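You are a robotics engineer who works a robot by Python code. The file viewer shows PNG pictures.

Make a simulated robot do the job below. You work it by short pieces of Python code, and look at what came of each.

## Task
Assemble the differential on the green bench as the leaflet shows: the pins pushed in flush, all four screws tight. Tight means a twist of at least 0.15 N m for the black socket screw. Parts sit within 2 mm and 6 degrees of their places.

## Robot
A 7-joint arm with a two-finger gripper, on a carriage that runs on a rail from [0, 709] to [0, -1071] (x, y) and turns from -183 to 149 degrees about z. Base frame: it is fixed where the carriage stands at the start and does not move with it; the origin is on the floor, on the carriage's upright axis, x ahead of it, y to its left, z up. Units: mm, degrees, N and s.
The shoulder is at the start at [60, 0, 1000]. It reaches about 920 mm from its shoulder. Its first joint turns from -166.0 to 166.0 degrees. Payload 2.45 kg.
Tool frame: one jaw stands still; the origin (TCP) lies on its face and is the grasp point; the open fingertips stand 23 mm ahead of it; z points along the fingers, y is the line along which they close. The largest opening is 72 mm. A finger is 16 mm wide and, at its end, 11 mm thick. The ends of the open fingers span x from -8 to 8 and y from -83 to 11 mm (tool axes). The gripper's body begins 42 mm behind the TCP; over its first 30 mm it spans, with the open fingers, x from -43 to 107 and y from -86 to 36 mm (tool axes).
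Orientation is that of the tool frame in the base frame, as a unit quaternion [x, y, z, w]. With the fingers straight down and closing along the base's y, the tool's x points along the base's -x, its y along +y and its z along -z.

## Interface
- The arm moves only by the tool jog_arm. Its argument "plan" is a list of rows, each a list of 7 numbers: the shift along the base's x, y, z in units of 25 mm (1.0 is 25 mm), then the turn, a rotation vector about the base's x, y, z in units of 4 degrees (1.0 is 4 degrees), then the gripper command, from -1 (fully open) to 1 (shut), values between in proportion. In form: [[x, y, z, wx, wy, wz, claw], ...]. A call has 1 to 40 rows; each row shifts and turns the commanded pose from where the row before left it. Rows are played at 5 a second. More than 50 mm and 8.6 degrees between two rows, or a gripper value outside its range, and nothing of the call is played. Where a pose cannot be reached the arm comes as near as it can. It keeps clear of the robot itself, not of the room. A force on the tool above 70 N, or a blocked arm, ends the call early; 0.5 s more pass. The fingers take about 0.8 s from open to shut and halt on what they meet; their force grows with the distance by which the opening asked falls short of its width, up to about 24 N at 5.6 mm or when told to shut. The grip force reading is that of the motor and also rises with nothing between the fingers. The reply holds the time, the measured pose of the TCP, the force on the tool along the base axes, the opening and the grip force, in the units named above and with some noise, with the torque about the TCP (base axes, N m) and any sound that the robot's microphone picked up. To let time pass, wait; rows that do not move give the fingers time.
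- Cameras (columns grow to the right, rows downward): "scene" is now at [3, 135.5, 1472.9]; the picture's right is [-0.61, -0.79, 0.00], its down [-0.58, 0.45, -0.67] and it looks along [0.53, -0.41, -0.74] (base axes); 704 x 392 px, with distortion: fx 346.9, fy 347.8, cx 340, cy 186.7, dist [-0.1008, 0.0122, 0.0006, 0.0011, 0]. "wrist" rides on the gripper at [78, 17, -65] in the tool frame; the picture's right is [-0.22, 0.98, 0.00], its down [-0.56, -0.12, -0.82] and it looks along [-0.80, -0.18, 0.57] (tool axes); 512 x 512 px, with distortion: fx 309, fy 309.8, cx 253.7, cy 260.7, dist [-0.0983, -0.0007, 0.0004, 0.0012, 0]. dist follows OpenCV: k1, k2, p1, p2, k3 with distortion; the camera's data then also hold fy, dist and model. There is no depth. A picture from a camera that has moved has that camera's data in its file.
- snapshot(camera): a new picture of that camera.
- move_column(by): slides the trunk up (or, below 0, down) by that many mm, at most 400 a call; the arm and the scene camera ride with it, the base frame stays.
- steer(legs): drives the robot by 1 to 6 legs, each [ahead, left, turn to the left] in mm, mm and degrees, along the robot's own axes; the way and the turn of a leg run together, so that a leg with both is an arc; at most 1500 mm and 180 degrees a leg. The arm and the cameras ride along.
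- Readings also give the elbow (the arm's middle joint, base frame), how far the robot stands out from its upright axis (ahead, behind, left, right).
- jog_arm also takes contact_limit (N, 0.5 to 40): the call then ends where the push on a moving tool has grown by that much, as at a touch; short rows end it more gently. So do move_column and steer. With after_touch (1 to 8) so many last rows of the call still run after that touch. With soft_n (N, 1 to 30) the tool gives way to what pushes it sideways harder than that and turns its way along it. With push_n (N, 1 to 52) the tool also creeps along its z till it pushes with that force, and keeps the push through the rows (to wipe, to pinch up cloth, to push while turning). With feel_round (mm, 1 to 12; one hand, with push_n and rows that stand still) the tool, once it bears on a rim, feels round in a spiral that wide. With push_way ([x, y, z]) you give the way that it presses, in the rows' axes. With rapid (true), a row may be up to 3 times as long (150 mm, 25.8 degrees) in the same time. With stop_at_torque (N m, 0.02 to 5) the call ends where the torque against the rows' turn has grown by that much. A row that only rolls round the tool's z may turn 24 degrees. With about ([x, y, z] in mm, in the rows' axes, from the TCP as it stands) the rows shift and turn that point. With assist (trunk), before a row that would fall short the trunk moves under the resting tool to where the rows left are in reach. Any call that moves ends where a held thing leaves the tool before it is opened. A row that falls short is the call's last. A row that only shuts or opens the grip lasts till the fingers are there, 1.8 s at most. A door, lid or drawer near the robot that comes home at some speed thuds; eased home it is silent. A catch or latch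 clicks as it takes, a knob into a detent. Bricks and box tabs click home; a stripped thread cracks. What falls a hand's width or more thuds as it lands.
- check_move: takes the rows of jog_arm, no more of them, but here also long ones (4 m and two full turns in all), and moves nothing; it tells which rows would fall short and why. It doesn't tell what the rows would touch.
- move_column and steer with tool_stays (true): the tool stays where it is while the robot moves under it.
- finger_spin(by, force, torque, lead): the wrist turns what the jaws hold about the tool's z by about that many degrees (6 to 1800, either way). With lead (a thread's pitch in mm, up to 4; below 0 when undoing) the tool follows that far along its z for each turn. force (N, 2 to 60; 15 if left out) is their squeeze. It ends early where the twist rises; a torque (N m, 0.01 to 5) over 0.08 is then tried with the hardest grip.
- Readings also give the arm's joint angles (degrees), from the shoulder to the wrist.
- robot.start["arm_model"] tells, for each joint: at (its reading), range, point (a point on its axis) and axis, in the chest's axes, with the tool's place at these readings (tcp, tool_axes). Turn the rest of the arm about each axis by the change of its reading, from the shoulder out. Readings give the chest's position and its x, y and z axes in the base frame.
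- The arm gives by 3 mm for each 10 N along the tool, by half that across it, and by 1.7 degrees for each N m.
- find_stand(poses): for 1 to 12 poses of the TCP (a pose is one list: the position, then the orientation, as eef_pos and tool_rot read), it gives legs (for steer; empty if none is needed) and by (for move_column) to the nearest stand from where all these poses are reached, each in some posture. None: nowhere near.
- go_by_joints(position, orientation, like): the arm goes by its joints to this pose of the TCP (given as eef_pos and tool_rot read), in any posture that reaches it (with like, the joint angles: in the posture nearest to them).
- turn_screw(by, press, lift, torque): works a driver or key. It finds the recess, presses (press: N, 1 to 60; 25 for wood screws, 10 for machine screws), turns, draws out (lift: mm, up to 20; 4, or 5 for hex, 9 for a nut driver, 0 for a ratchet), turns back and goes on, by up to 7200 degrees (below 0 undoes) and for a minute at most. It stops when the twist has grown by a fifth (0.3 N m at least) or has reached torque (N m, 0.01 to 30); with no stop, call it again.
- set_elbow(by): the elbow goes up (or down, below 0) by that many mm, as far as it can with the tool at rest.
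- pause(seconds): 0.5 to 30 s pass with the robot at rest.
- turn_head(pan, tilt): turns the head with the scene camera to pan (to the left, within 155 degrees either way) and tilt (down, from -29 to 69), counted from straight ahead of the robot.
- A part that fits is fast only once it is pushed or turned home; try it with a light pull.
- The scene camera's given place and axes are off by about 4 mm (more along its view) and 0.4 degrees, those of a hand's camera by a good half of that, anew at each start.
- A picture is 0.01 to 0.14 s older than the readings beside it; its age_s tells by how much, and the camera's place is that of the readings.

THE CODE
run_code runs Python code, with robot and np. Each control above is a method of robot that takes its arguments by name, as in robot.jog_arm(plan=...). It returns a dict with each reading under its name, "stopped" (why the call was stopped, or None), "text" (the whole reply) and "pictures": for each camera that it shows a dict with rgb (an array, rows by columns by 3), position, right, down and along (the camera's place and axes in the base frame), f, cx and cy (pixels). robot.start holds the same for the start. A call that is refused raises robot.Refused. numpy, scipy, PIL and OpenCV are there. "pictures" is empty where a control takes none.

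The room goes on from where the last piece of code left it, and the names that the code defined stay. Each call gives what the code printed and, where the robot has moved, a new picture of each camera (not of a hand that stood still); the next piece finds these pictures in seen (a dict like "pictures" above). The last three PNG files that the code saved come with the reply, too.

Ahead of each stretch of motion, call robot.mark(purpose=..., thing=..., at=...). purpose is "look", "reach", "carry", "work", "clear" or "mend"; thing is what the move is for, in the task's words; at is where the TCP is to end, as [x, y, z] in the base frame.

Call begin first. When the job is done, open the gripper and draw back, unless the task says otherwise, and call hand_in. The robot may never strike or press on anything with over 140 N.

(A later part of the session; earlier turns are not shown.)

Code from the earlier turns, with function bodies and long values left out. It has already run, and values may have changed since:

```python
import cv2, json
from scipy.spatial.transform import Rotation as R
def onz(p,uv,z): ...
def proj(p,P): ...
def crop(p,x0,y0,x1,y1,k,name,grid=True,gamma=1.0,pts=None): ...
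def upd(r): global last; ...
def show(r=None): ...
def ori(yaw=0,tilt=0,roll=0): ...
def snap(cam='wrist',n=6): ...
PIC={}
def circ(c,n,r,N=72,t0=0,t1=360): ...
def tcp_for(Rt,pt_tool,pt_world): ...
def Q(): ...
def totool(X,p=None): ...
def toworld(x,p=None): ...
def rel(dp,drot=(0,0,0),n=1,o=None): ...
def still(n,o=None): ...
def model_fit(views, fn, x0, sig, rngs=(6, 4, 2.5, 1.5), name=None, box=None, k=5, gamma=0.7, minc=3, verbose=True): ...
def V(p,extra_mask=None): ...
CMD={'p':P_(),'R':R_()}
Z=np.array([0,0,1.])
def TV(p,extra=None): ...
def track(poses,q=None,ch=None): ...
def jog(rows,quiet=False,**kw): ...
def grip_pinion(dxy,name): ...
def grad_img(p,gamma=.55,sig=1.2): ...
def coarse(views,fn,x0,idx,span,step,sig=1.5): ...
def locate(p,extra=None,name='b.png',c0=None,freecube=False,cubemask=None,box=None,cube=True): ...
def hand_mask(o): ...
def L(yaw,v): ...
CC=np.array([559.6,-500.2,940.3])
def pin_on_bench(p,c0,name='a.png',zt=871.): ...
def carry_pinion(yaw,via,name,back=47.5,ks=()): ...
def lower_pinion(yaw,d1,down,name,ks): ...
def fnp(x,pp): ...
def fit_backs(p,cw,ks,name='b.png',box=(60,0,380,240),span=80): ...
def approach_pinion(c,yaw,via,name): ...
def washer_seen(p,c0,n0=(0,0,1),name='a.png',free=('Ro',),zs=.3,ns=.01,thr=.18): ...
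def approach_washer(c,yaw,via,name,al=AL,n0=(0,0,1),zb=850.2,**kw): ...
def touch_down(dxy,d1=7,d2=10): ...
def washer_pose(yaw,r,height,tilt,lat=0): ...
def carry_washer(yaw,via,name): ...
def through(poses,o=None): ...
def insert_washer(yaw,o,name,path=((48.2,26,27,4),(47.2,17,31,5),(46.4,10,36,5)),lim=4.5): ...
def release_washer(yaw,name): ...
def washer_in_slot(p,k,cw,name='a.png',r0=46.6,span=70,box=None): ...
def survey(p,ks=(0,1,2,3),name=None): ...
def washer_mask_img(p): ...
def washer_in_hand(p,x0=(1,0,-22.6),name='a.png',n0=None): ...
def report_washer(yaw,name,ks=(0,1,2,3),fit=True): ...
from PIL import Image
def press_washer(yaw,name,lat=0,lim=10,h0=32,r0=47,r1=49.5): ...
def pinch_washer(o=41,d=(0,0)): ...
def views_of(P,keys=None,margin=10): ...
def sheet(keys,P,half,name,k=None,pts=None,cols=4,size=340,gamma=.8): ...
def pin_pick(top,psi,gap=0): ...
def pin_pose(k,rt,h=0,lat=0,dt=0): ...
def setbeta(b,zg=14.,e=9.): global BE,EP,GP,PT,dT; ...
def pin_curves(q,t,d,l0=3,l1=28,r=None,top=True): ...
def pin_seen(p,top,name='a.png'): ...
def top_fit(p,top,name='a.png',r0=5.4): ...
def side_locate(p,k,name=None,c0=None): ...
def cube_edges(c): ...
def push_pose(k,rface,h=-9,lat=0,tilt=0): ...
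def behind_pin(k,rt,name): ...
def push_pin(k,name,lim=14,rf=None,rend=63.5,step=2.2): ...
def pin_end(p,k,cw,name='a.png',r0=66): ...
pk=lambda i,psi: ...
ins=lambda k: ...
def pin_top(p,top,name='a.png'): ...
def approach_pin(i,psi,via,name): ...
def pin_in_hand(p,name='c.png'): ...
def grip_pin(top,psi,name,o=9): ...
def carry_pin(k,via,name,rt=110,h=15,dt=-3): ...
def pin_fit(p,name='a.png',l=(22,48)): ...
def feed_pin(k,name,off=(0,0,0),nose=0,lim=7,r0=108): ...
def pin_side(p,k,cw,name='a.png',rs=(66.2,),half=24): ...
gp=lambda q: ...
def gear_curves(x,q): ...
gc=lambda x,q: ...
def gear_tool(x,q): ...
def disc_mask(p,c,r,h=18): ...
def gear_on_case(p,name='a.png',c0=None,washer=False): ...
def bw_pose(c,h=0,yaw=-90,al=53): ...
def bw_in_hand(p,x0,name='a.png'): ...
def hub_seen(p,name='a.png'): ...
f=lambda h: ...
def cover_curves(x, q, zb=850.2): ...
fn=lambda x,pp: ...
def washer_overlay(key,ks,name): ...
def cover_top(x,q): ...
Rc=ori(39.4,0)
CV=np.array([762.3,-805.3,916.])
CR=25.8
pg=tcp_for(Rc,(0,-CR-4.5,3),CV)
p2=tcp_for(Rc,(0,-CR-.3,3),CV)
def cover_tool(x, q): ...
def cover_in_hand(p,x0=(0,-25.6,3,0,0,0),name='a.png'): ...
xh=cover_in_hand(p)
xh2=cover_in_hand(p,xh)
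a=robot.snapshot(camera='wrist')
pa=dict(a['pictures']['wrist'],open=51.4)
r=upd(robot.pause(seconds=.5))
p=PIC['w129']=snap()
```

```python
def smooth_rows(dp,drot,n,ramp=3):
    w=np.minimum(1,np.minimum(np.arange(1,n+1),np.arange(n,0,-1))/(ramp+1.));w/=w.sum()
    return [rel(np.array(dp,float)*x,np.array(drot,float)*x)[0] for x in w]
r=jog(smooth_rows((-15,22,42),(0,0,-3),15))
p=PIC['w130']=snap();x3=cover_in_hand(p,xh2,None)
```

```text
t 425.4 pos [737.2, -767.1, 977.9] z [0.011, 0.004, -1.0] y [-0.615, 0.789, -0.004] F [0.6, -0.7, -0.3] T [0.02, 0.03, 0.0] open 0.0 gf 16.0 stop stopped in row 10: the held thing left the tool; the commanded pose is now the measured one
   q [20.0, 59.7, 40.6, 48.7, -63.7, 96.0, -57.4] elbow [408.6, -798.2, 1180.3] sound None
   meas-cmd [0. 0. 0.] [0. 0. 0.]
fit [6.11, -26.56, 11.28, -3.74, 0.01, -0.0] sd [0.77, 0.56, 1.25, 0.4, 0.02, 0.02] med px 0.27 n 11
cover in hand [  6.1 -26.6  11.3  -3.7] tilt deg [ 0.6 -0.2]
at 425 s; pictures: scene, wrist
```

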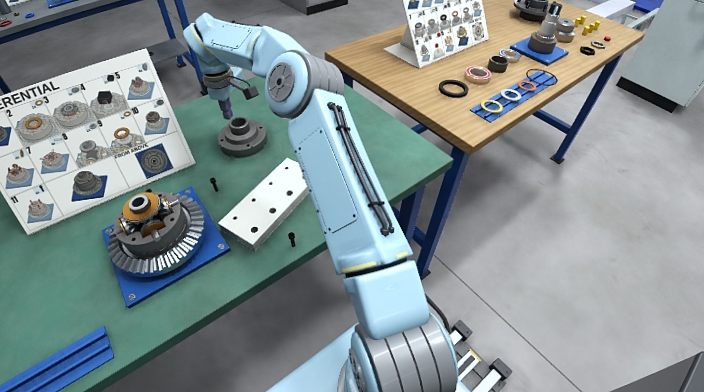

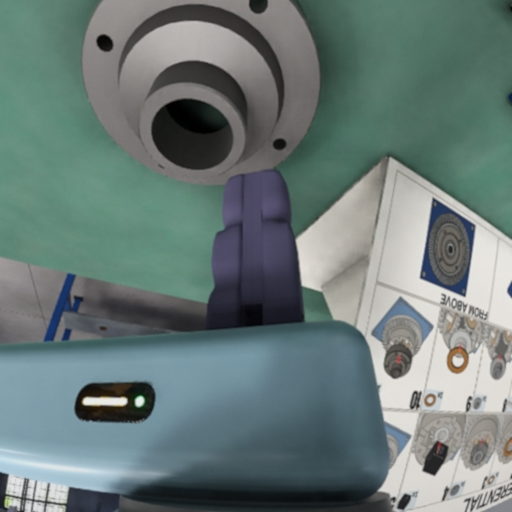

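```python
print(r['text'])
p=PIC['w130'];q=V(p)
def cover_world(x,q):
    # cx,cy,ang,z_fl,z_top,R_fl,R_bore,z_hubbase,R_stepbase
    c=np.array([x[0],x[1],0.]);v=q['position'][:2]-c[:2];a0=np.arctan2(v[1],v[0])
    ar=lambda r,z,t0,t1,N=20:np.array([c+[r*np.cos(a0+t),r*np.sin(a0+t),z] for t in np.radians(np.linspace(t0,t1,N))])
    cs=[(ar(x[5],x[3],100,260,40),0),(ar(x[6],x[4],0,355,40),0),(ar(x[8],x[3],-60,60),0),(ar(25.8,x[7],-60,60),0)]
    if 'holes' not in q: q['holes']=[k for k in range(4) if np.cos(np.radians(x[2]+90*k)-a0)>-.7]
    for k in q['holes']:
        a=np.radians(x[2]+90*k);cs.append((circ(c+[55.15*np.cos(a),55.15*np.sin(a),x[3]],Z,4.3,16),0))
    return cs
print(onz(q,(192,134),916))
c_=onz(q,(192,134),916)
x0=[c_[0],c_[1],173,876.8,916,66,19.5,892,46.2]
x=coarse([q],cover_world,x0,[0,1,2],(3,3,6),.7)
xc=model_fit([q],cover_world,x,[3,3,3,1,1,.5,.5,2,1],rngs=(4,3,2,1.5),name='a.png',k=5)
```

```text
time: 425.4
eef_pos: [737.2, -767.1, 977.9]
tool_rot: [-0.325, 0.946, 0.0, 0.006]
ft_force: [0.6, -0.7, -0.3]
torque: [0.02, 0.03, 0.0]
opening: 0.0
grasp_force: 16.0
joint angles: [20.0, 59.7, 40.6, 48.7, -63.7, 96.0, -57.4]
elbow: [408.6, -798.2, 1180.3]
joints allow a turn about the tool's z of: [240.0, -110.0]
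trunk travel left (down, up): [-483.0, 107.0]
robot x, y, heading: [-1.7, -700.5, 0.1]
stands out: [803.0, 228.0, 1619.0, 582.0]
chest position: [-1.0, -698.3, 999.7]
chest axes: [[1.0, 0.0002, 0.0], [-0.0002, 1.0, 0.0], [0.0, 0.0, 1.0]]
head pan, tilt: [-37.9, 47.7]
stopped in row 10: the held thing left the tool; the commanded pose is now the measured one
[ 750.5 -791.8  916. ]
fit [751.63, -791.25, 171.07, 877.04, 916.68, 65.45, 19.39, 892.33, 45.93] sd [0.18, 0.06, 0.12, 0.33, 0.28, 0.2, 0.07, 0.49, 0.13] med px 0.14 n 150
at 425 s; pictures: a.png
```

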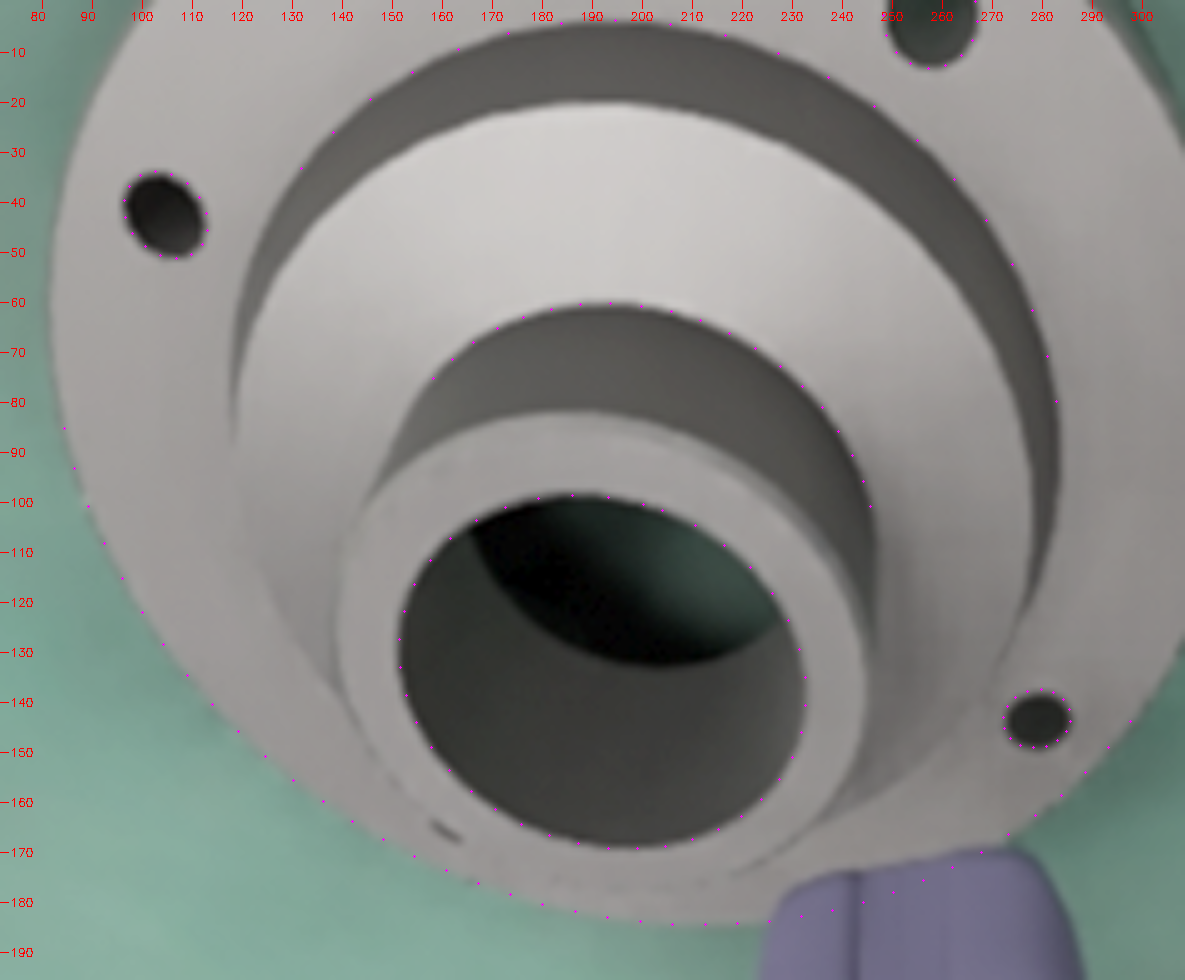

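```python
pw=snap('wrist');ps=snap('scene')
Image.fromarray(cv2.resize(pw['rgb'],None,fx=2,fy=2,interpolation=cv2.INTER_CUBIC)).save('a.png')
Image.fromarray(cv2.resize(ps['rgb'],None,fx=2,fy=2,interpolation=cv2.INTER_CUBIC)).save('b.png')
print(list(PIC.keys()))
```

```text
['s1', 'w1', 'w2', 's2', 'w3', 's3', 'S0', 'W0', 'w4', 's4', 'w5', 'w6', 'w7', 'w8', 's8', 'w9', 'w10', 'w11', 's11', 'w12', 'w13', 'w14', 'w15', 'w16', 'w17', 'w18', 'w19', 'w20', 'w21', 'w22', 'w23', 'w24', 'w25', 's25', 'w26', 'w27', 'w28', 's28', 'w29', 'w30', 's30', 'w31', 'w33', 'w34', 'w35', 'w36', 'w37', 's37', 'w38', 'w40', 'w41', 'w42', 'w43', 's43', 'w44', 'w46', 'w47', 'w48', 's48', 'w49', 's49', 'w50', 'w51', 'w52', 'w53', 'w54', 'w55', 'w56', 'w57', 'w58', 'w59', 'w60', 'w61', 's61', 'w62', 'w63', 'w64', 'w65', 'w66', 'w67', 'w68', 'w69', 's69', 'w70', 'w71', 'w72', 'w73', 'w74', 'w75', 'w76', 's76', 'w77', 'w78', 'w79', 'w80', 'w81', 'w82', 'w83', 'w84', 'w85', 'w86', 's86', 'w87', 's87', 'w88', 's88', 'w89', 's89', 'w90', 'w91', 's91', 'w92', 'w93', 'w94', 'w95', 'w96', 's96', 'w97', 's97', 'w98', 'w99', 'w100', 'w101', 'w102', 'w103', 's103', 'w104', 's104', 'w105', 'w106', 'w107', 'w108', 'w109', 'w110', 'w111', 'w112', 's112', 'w113', 'w114', 'w115', 'w116', 'w117', 'w118', 'w119', 'w120', 'w121', 'w122', 'w123', 'w124', 'w125', 's125', 'w126', 'w127', 'w128', 'w129', 'w130']
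at 425 s; pictures: a.png, b.png
```

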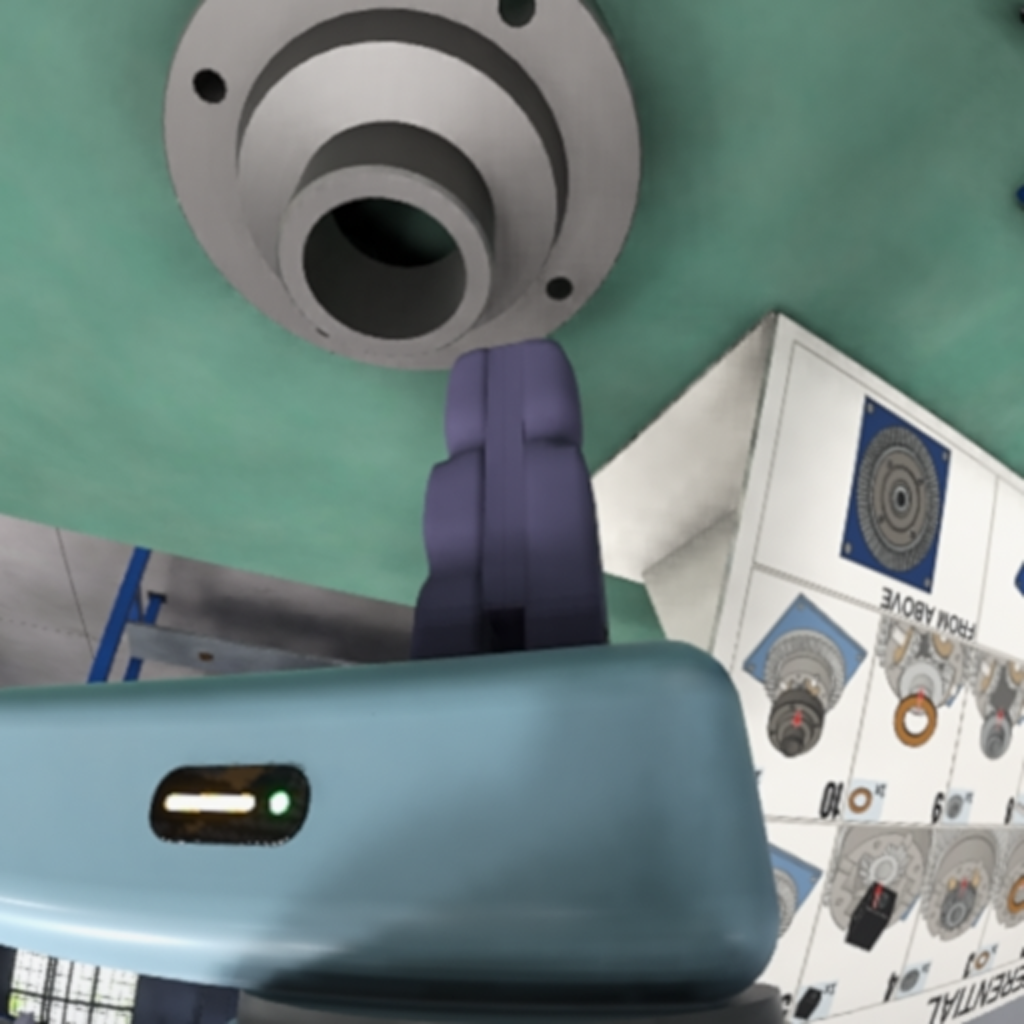

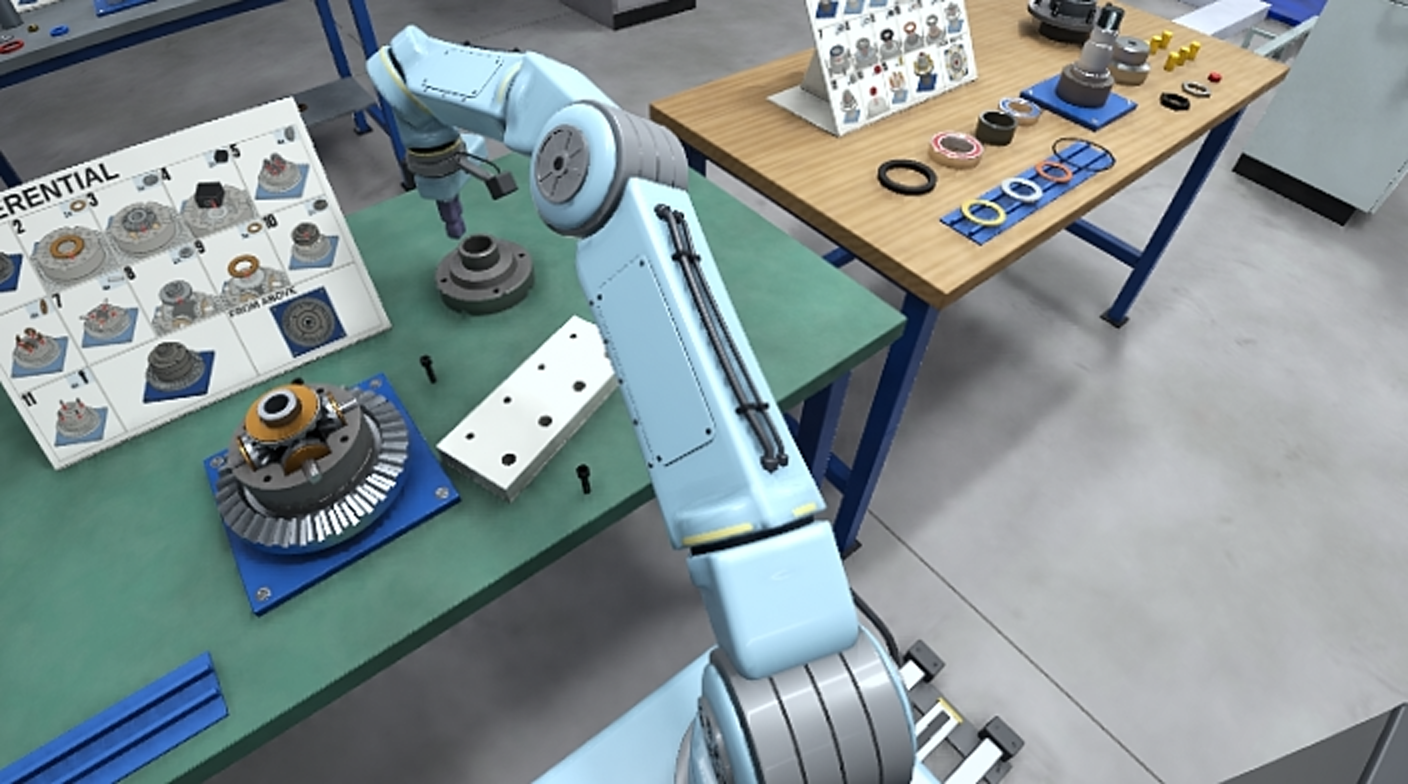

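```python
PIC['w131']=pw
x=model_fit([V(pw)],cover_world,[751.6,-791.3,171.1,877,916.6,65.45,19.5,892.3,46.2],[3,3,3,.7,.7,.2,.2,1,.3],rngs=(4,3,2,1.5),name='a.png',k=3)
CV=np.array([x[0],x[1],850.2]);yawg=x[2]-135
Rg=ori(yawg);yt=Rg.apply([0,1,0])
print(CV,yawg)
pg=CV+yt*(25.8+4.0)+[0,0,66.8]
robot.mark(purpose='mend',thing='cover',at=pg.tolist())
rows=through([(pg+[0,0,46],Rg,3)],o=64)+[]
p1=pg+[0,0,46]
w=np.array([.14,.2,.2,.18,.13,.09,.06]);rows+=[rel((0,0,-46*a),o=64)[0] for a in w]
r=jog(rows+still(1,64),contact_limit=10)
```

```text
fit [751.65, -791.25, 171.07, 877.09, 916.66, 65.38, 19.41, 892.27, 45.97] sd [0.15, 0.06, 0.12, 0.26, 0.24, 0.14, 0.06, 0.42, 0.11] med px 0.13 n 150
[ 751.6 -791.2  850.2] 36.07016589709065
t 428.4 pos [734.4, -766.7, 917.3] z [0.001, -0.004, -1.0] y [-0.593, 0.805, -0.004] F [0.4, -0.7, -0.2] T [0.0, 0.0, -0.01] open 63.8 gf 0.1 stop None
   q [21.1, 62.6, 40.1, 54.2, -62.3, 87.4, -49.9] elbow [416.5, -812.0, 1162.0] sound None
   meas-cmd [0.3 0.5 0.3] [-0.2 -0.1  0.3]
at 428 s; pictures: scene, wrist, a.png
```

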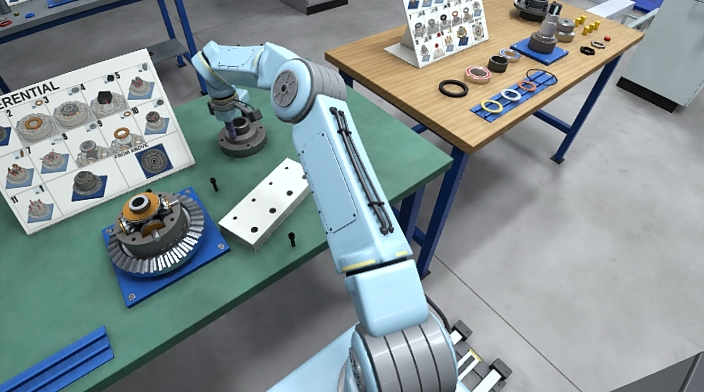

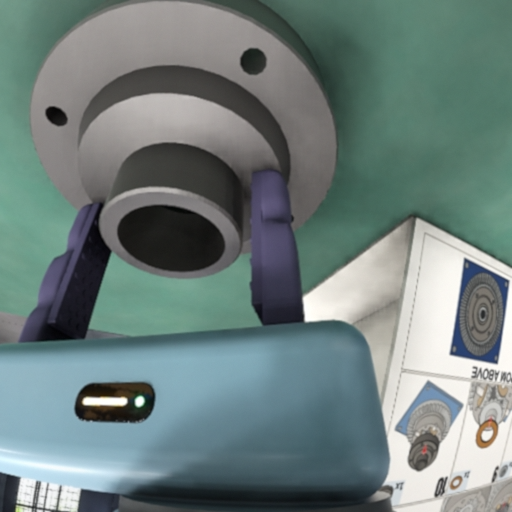

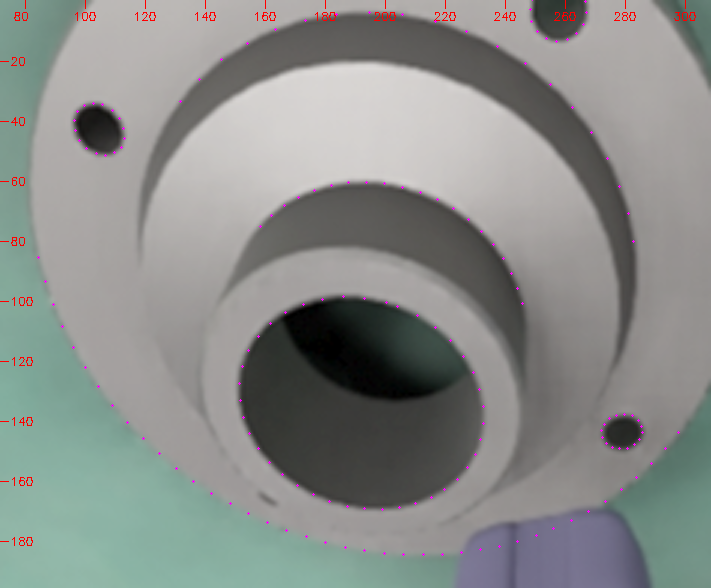

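```python
def cover_tool(x,q):
    Rm=R.from_rotvec([x[4],x[5],0]);t=np.array(x[:3]);tr=lambda P:t+Rm.apply(P)
    ar=lambda r,z,t0,t1,N=20:np.array([[r*np.cos(a),r*np.sin(a),z] for a in np.radians(np.linspace(t0,t1,N))])
    cs=[(tr(ar(19.41,0,0,355,40)),0),(tr(ar(65.4,39.57,-125,-50,24)),0),(tr(ar(65.4,39.57,75,135,24)),0),(tr(ar(46.0,39.57,-40,75,24)),0),(tr(ar(25.8,24.4,-40,60,16)),0)]
    for k in(0,3):
        a=np.radians(x[3]+45+90*k);cs.append((tr(circ([55.15*np.cos(a),55.15*np.sin(a),39.57],Z,4.3,18)),0))
    return cs
p=snap();PIC['w132']=p
x=cover_in_hand(p,(0,-30,.7,0,0,0))
print(totool(CV+[0,0,66.45]))
```

```text
fit [1.1, -30.77, -0.36, 0.37, -0.0, -0.0] sd [0.08, 0.06, 0.08, 0.09, 0.0, 0.0] med px 0.18 n 151
cover in hand [  1.1 -30.8  -0.4   0.4] tilt deg [-0.2 -0.1]
[  0.7 -30.    0.8]
at 428 s; pictures: a.png
```

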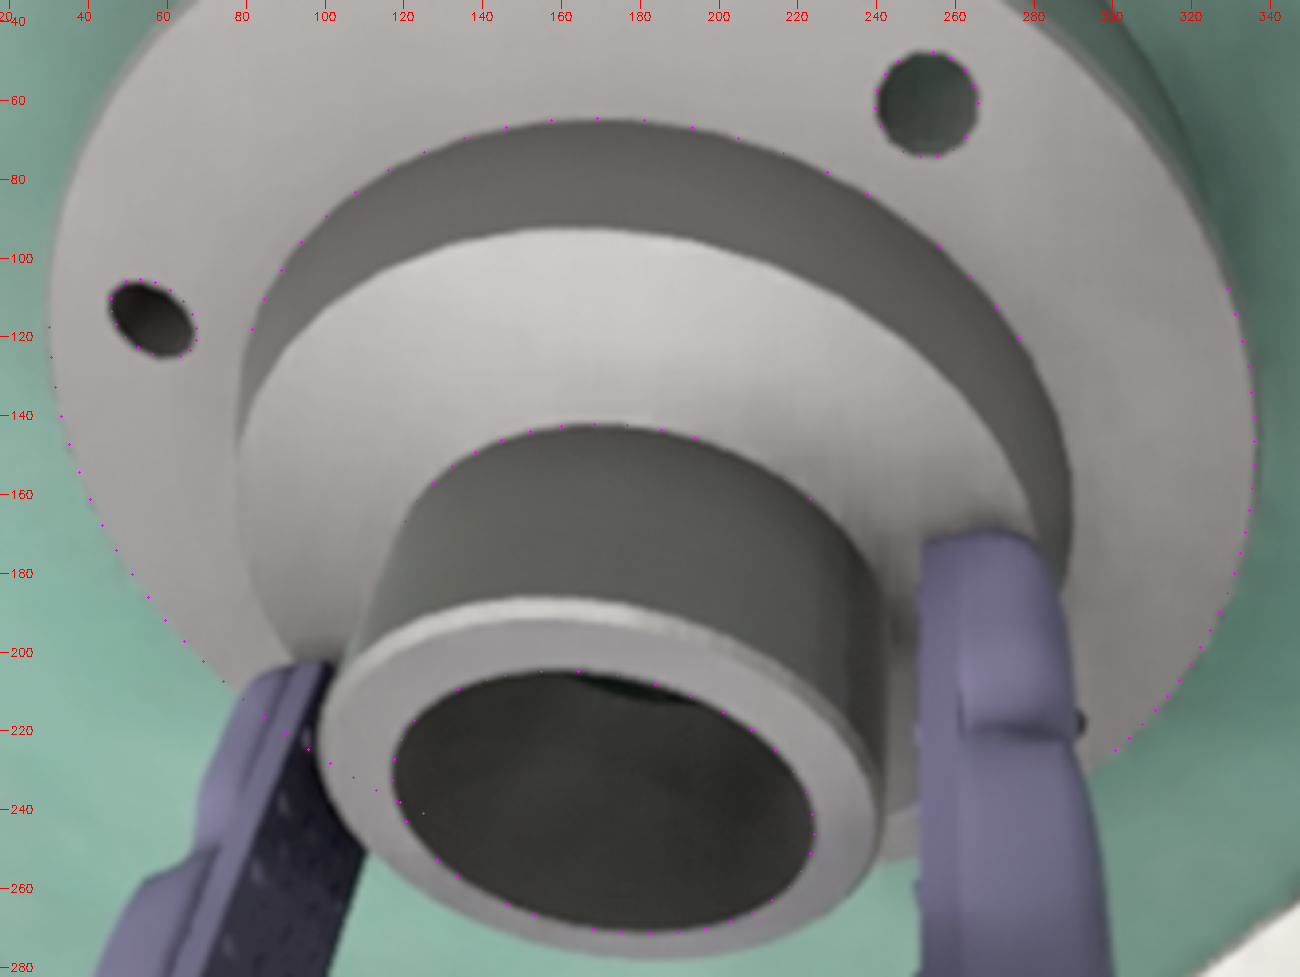

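```python
d=Rg.apply([0.6,-3.9,0])
robot.mark(purpose='mend',thing='cover',at=(CMD['p']+d).tolist())
r=jog(rel(d,n=2,o=56)+still(3,0))
p=snap();PIC['w133']=p
x=cover_in_hand(p,(0,-26.4,-.4,0,0,0))
```

```text
t 429.7 pos [736.6, -772.1, 917.4] z [0.003, -0.001, -1.0] y [-0.593, 0.805, -0.003] F [0.9, -2.2, -0.3] T [0.05, 0.03, 0.03] open 51.4 gf 23.9 stop None
   q [21.2, 62.8, 39.9, 53.5, -62.2, 87.8, -50.7] elbow [418.0, -812.3, 1158.1] sound None
   meas-cmd [ 0.7 -1.4  0.4] [-0.1 -0.1  0.3]
fit [-0.48, -26.1, -0.1, 0.55, -0.0, 0.0] sd [0.08, 0.06, 0.08, 0.09, 0.0, 0.0] med px 0.14 n 147
cover in hand [ -0.5 -26.1  -0.1   0.6] tilt deg [-0.2  0. ]
at 430 s; pictures: scene, wrist, a.png
```

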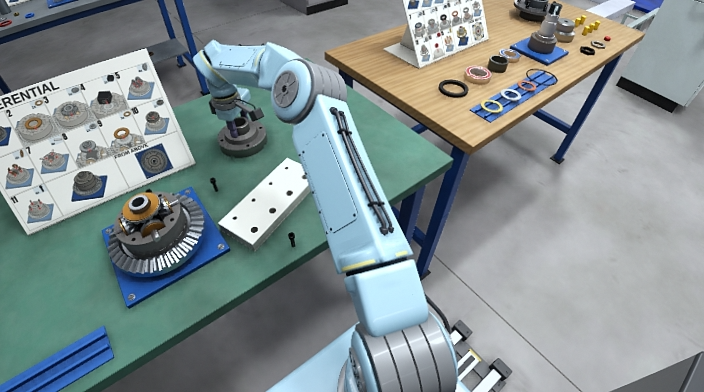

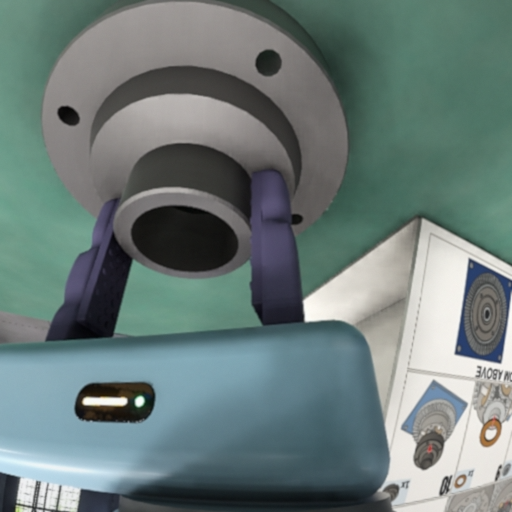

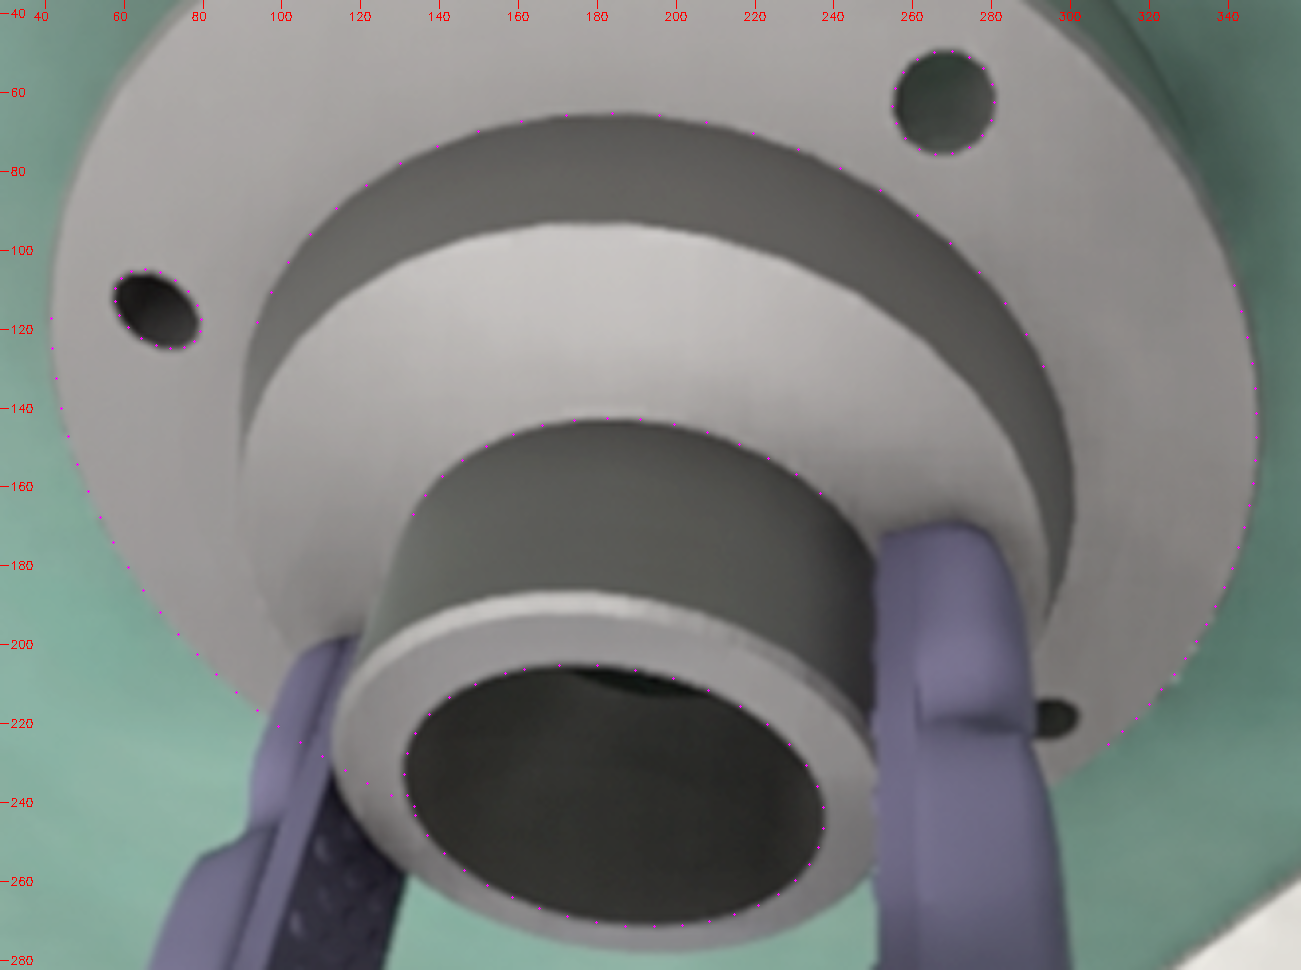

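```python
PIV=np.array([-.5,40.5,66.3]);UC=np.array([-.5,-25.6,66.3])
piv0=CMD['p']+CMD['R'].apply(PIV)
phis=np.array([.8,2.2,4.2,6.8,9.8,13,16.4,19.8,23,25.8,28,29.4,30,30])
lifts=np.array([1.2,2.6,3.4,3.6,3.7,3.8,4.0,4.6,5.8,8,11,14.5,17.5,19])
poses=[]
for f,l in zip(phis,lifts):
    Rt=ori(yawg,0,-f);poses.append((tcp_for(Rt,PIV,piv0+[0,0,l]),Rt,1))
print(poses[-1][0],poses[-1][1].apply([0,1,0]))
R30=ori(0,0,-30);R15=ori(0,0,-15);Rl=ori(0)
seq=[poses[-1][:2],(tcp_for(ori(20,0,-30),UC,[680,-690,1000]),ori(20,0,-30)),(tcp_for(R30,UC,CC+[0,-60,90]),R30),(tcp_for(R15,UC,CC+[0,0,56]),R15),(tcp_for(Rl,UC,CC+[0,0,0]),Rl)]
track(seq)
print(robot.check_move(plan=through(poses))['text'])
```

```text
[ 713.2 -739.5  947.4] [-0.5  0.7 -0.5]
[ 713. -739.  947.] [ 13.  48.  28.  80. -77.  64. -13.] err 0.0 elbow [ 379. -752. 1247.] wrist [ 660. -666. 1105.]
[ 661. -638. 1045.] [ -2.  39.  22.  77. -71.  87.  -9.] err 0.0 elbow [ 341. -676. 1293.] wrist [ 630. -553. 1202.]
[ 559. -505. 1075.] [-20.  35.  16.  77. -68. 108.   7.] err 0.0 elbow [ 302. -599. 1311.] wrist [ 559. -414. 1232.]
[ 559. -458. 1054.] [-17.  36.  22.  77. -54.  95.  14.] err 0.0 elbow [ 310. -606. 1308.] wrist [ 559. -411. 1229.]
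[ 559. -475. 1007.] [ -7.  35.  26.  88. -36.  72.  18.] err 0.0 elbow [ 314. -649. 1314.] wrist [ 559. -475. 1188.]
every row is in reach
at 430 s; pictures: scene, wrist
```

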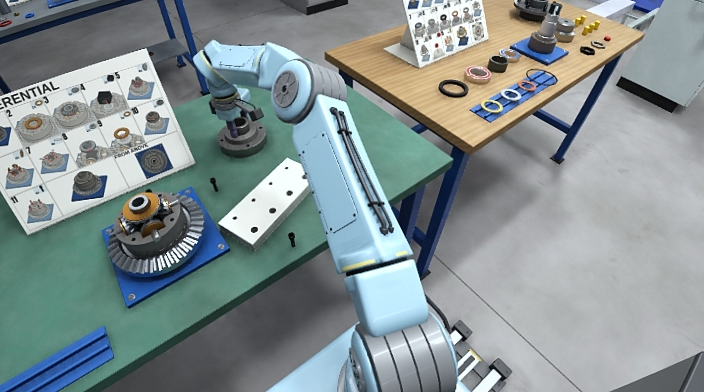

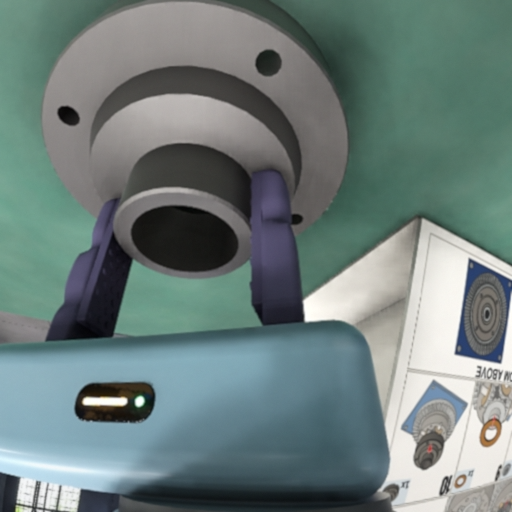

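```python
robot.mark(purpose='carry',thing='cover',at=poses[-1][0].tolist())
r=jog(through(poses,o=0))
p=snap();PIC['w134']=p
x=cover_in_hand(p,(-.5,-26.1,0,0.5,0,0))
```

```text
t 433.6 pos [712.2, -739.2, 947.0] z [0.286, -0.405, -0.868] y [-0.512, 0.701, -0.496] F [-0.1, -0.4, -18.8] T [0.67, 0.49, -0.05] open 51.4 gf 23.8 stop None
   q [14.3, 48.3, 30.7, 80.3, -80.0, 66.2, -12.8] elbow [378.3, -761.1, 1244.7] sound None
   meas-cmd [-1.   0.3 -0.4] [-0.   0.5 -0.1]
fit [-0.34, -25.94, 0.25, 0.59, 0.0, -0.0] sd [0.08, 0.07, 0.09, 0.08, 0.0, 0.0] med px 0.18 n 148
cover in hand [ -0.3 -25.9   0.2   0.6] tilt deg [ 0.1 -0.1]
at 434 s; pictures: scene, wrist, a.png
```

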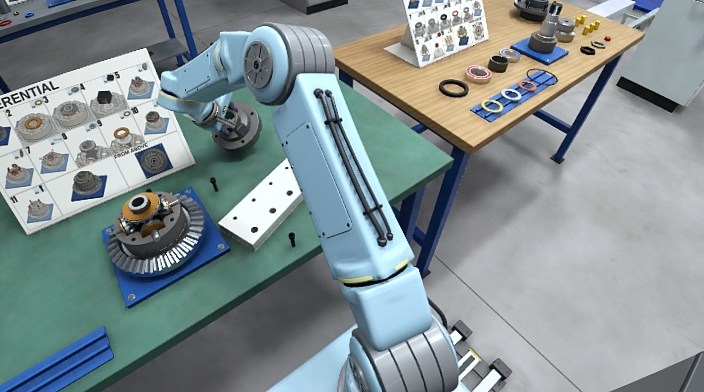

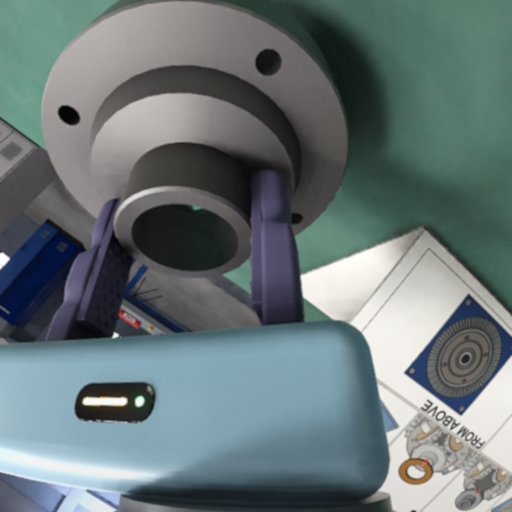

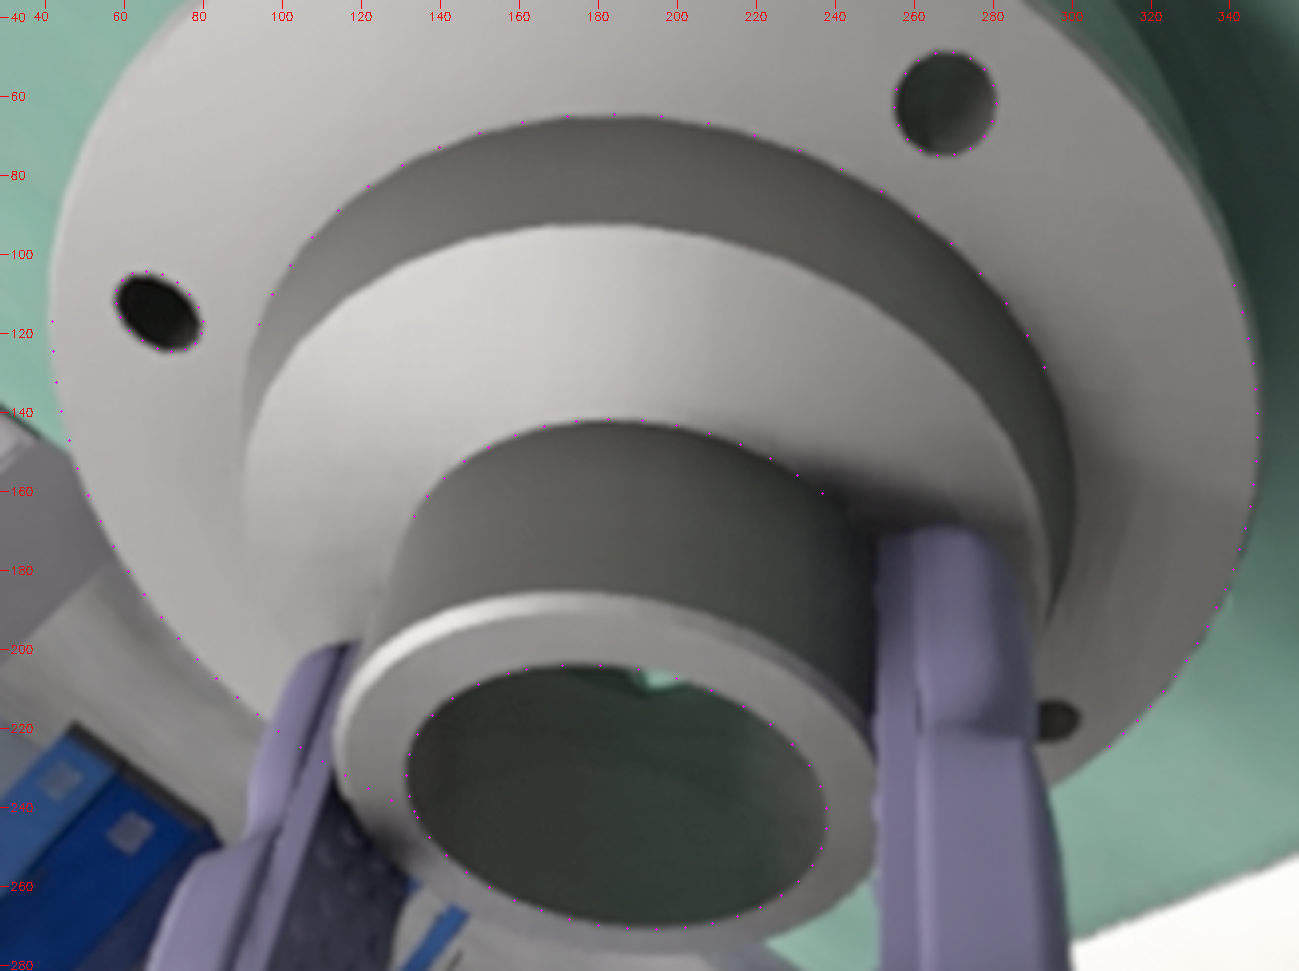

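```python
from scipy.interpolate import CubicSpline, PchipInterpolator
UC=np.array([-.35,-25.5,66.65])
u0=CMD['p']+CMD['R'].apply(UC);print(u0)
W=np.array([list(u0)+[yawg,30],[724,-750,950,31,30],[665,-660,1008,17,30],[596,-558,1032,4,29],[567,-512,1024,0,27],list(CC+[0,0,64])+[-.0,24]])
s=np.r_[0,np.cumsum(np.linalg.norm(np.diff(W[:,:3],axis=0),axis=1))];cs=CubicSpline(s,W,bc_type='natural')
n=28;w=np.minimum(1,np.minimum(np.arange(1,n+1)/6,np.arange(n,0,-1)/8));ss=np.cumsum(w)/w.sum()*s[-1]
poses=[]
stack=np.vstack([circ(CC+[0,0,45.7],Z,18.6,24),circ(CC+[0,0,34.1],Z,35.8,36),circ(CC+[0,0,24],Z,49,36),circ(CC+[0,0,7],Z,67,48),circ(CC+[0,0,-37],Z,95,48),[[626.7,-656.3,890],[686.4,-519.6,890]]])
for a in ss:
    v=cs(a);Rt=ori(v[3],0,-v[4]);pt=tcp_for(Rt,UC,v[:3]);poses.append((pt,Rt,1))
    L_=Rt.inv().apply(stack-pt)-UC;rr=np.hypot(L_[:,0],L_[:,1]);dd=np.hypot(np.maximum(rr-66.2,0),np.maximum(L_[:,2],0))
    print(np.round(v),round(dd.min(),1),end=' | ')
print(robot.check_move(plan=through(poses))['text'])
```

```text
[ 746.1 -784.1  902.4]
[ 745. -783.  905.   36.   30.] 91.4 | [ 743. -780.  909.   35.   30.] 90.8 | [ 740. -775.  917.   35.   30.] 89.7 | [ 736. -769.  926.   34.   30.] 88.0 | [ 731. -761.  937.   33.   30.] 85.4 | [ 724. -750.  950.   31.   30.] 81.2 | [ 717. -739.  961.   29.   30.] 75.4 | [ 709. -727.  971.   27.   30.] 70.8 | [ 701. -714.  981.   25.   30.] 69.4 | [ 692. -701.  989.   23.   30.] 71.6 | [ 683. -687.  996.   21.   30.] 77.3 | [ 674. -673. 1003.   19.   30.] 83.3 | [ 664. -659. 1008.   17.   30.] 71.6 | [ 655. -645. 1013.   15.   30.] 59.8 | [ 646. -632. 1018.   13.   30.] 50.4 | [ 636. -618. 1022.   11.   30.] 42.3 | [ 627. -604. 1025.    9.   29.] 33.6 | [ 617. -589. 1028.    8.   29.] 25.3 | [ 607. -574. 1030.    6.   29.] 17.4 | [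 596. -559. 1032.    4.   29.] 14.7 | [ 586. -542. 1033.    2.   29.] 15.8 | [ 577. -528. 1032.    1.   28.] 18.2 | [ 571. -518. 1029.    0.   28.] 20.7 | [ 566. -511. 1023.   -0.   27.] 19.6 | [ 563. -506. 1016.   -0.   26.] 16.4 | [ 561. -503. 1010.   -0.   25.] 13.0 | [ 560. -501. 1006.   -0.   24.] 10.5 | [ 560. -500. 1004.    0.   24.] 9.2 | every row is in reach
at 434 s; pictures: scene, wrist
```

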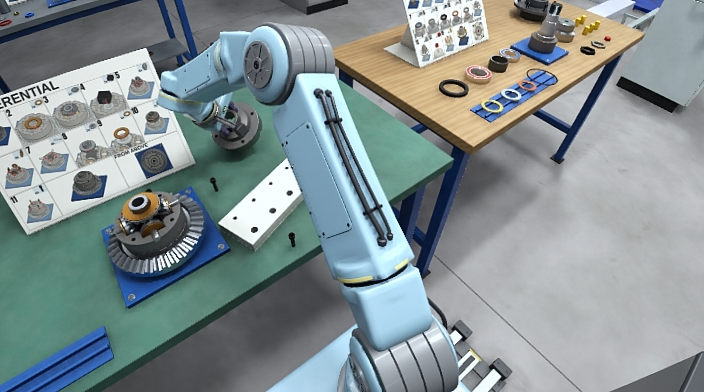

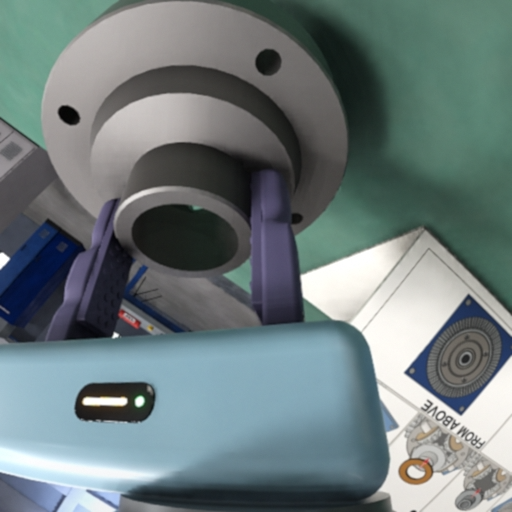

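```python
robot.mark(purpose='carry',thing='cover',at=poses[-1][0].tolist())
r=jog(through(poses,o=0))
p=snap();PIC['w135']=p;ps=snap('scene');PIC['s135']=ps
x=cover_in_hand(p,(-.4,-26.,0.3,0.5,0,0))
print(toworld(UC)-CC)
u=proj(ps,CC);crop(ps,u[0]-70,u[1]-90,u[0]+70,u[1]+60,7,'b.png')
```

```text
t 440.1 pos [559.0, -449.7, 1053.6] z [0.003, -0.405, -0.914] y [-0.004, 0.914, -0.405] F [-0.1, 0.2, -18.7] T [0.74, 0.02, 0.03] open 51.4 gf 23.6 stop None
   q [-15.7, 40.4, 31.3, 73.6, -72.0, 109.0, 14.9] elbow [333.4, -601.8, 1288.0] sound None
   meas-cmd [-0.2  0.1 -1.2] [ 0.1 -0.1  0.2]
fit [-0.35, -25.93, 0.41, 0.55, 0.0, -0.0] sd [0.08, 0.07, 0.09, 0.09, 0.0, 0.0] med px 0.18 n 147
cover in hand [ -0.3 -25.9   0.4   0.6] tilt deg [ 0.1 -0.3]
[ 0.   0.2 62.7]
at 440 s; pictures: scene, wrist, a.png, b.png
```

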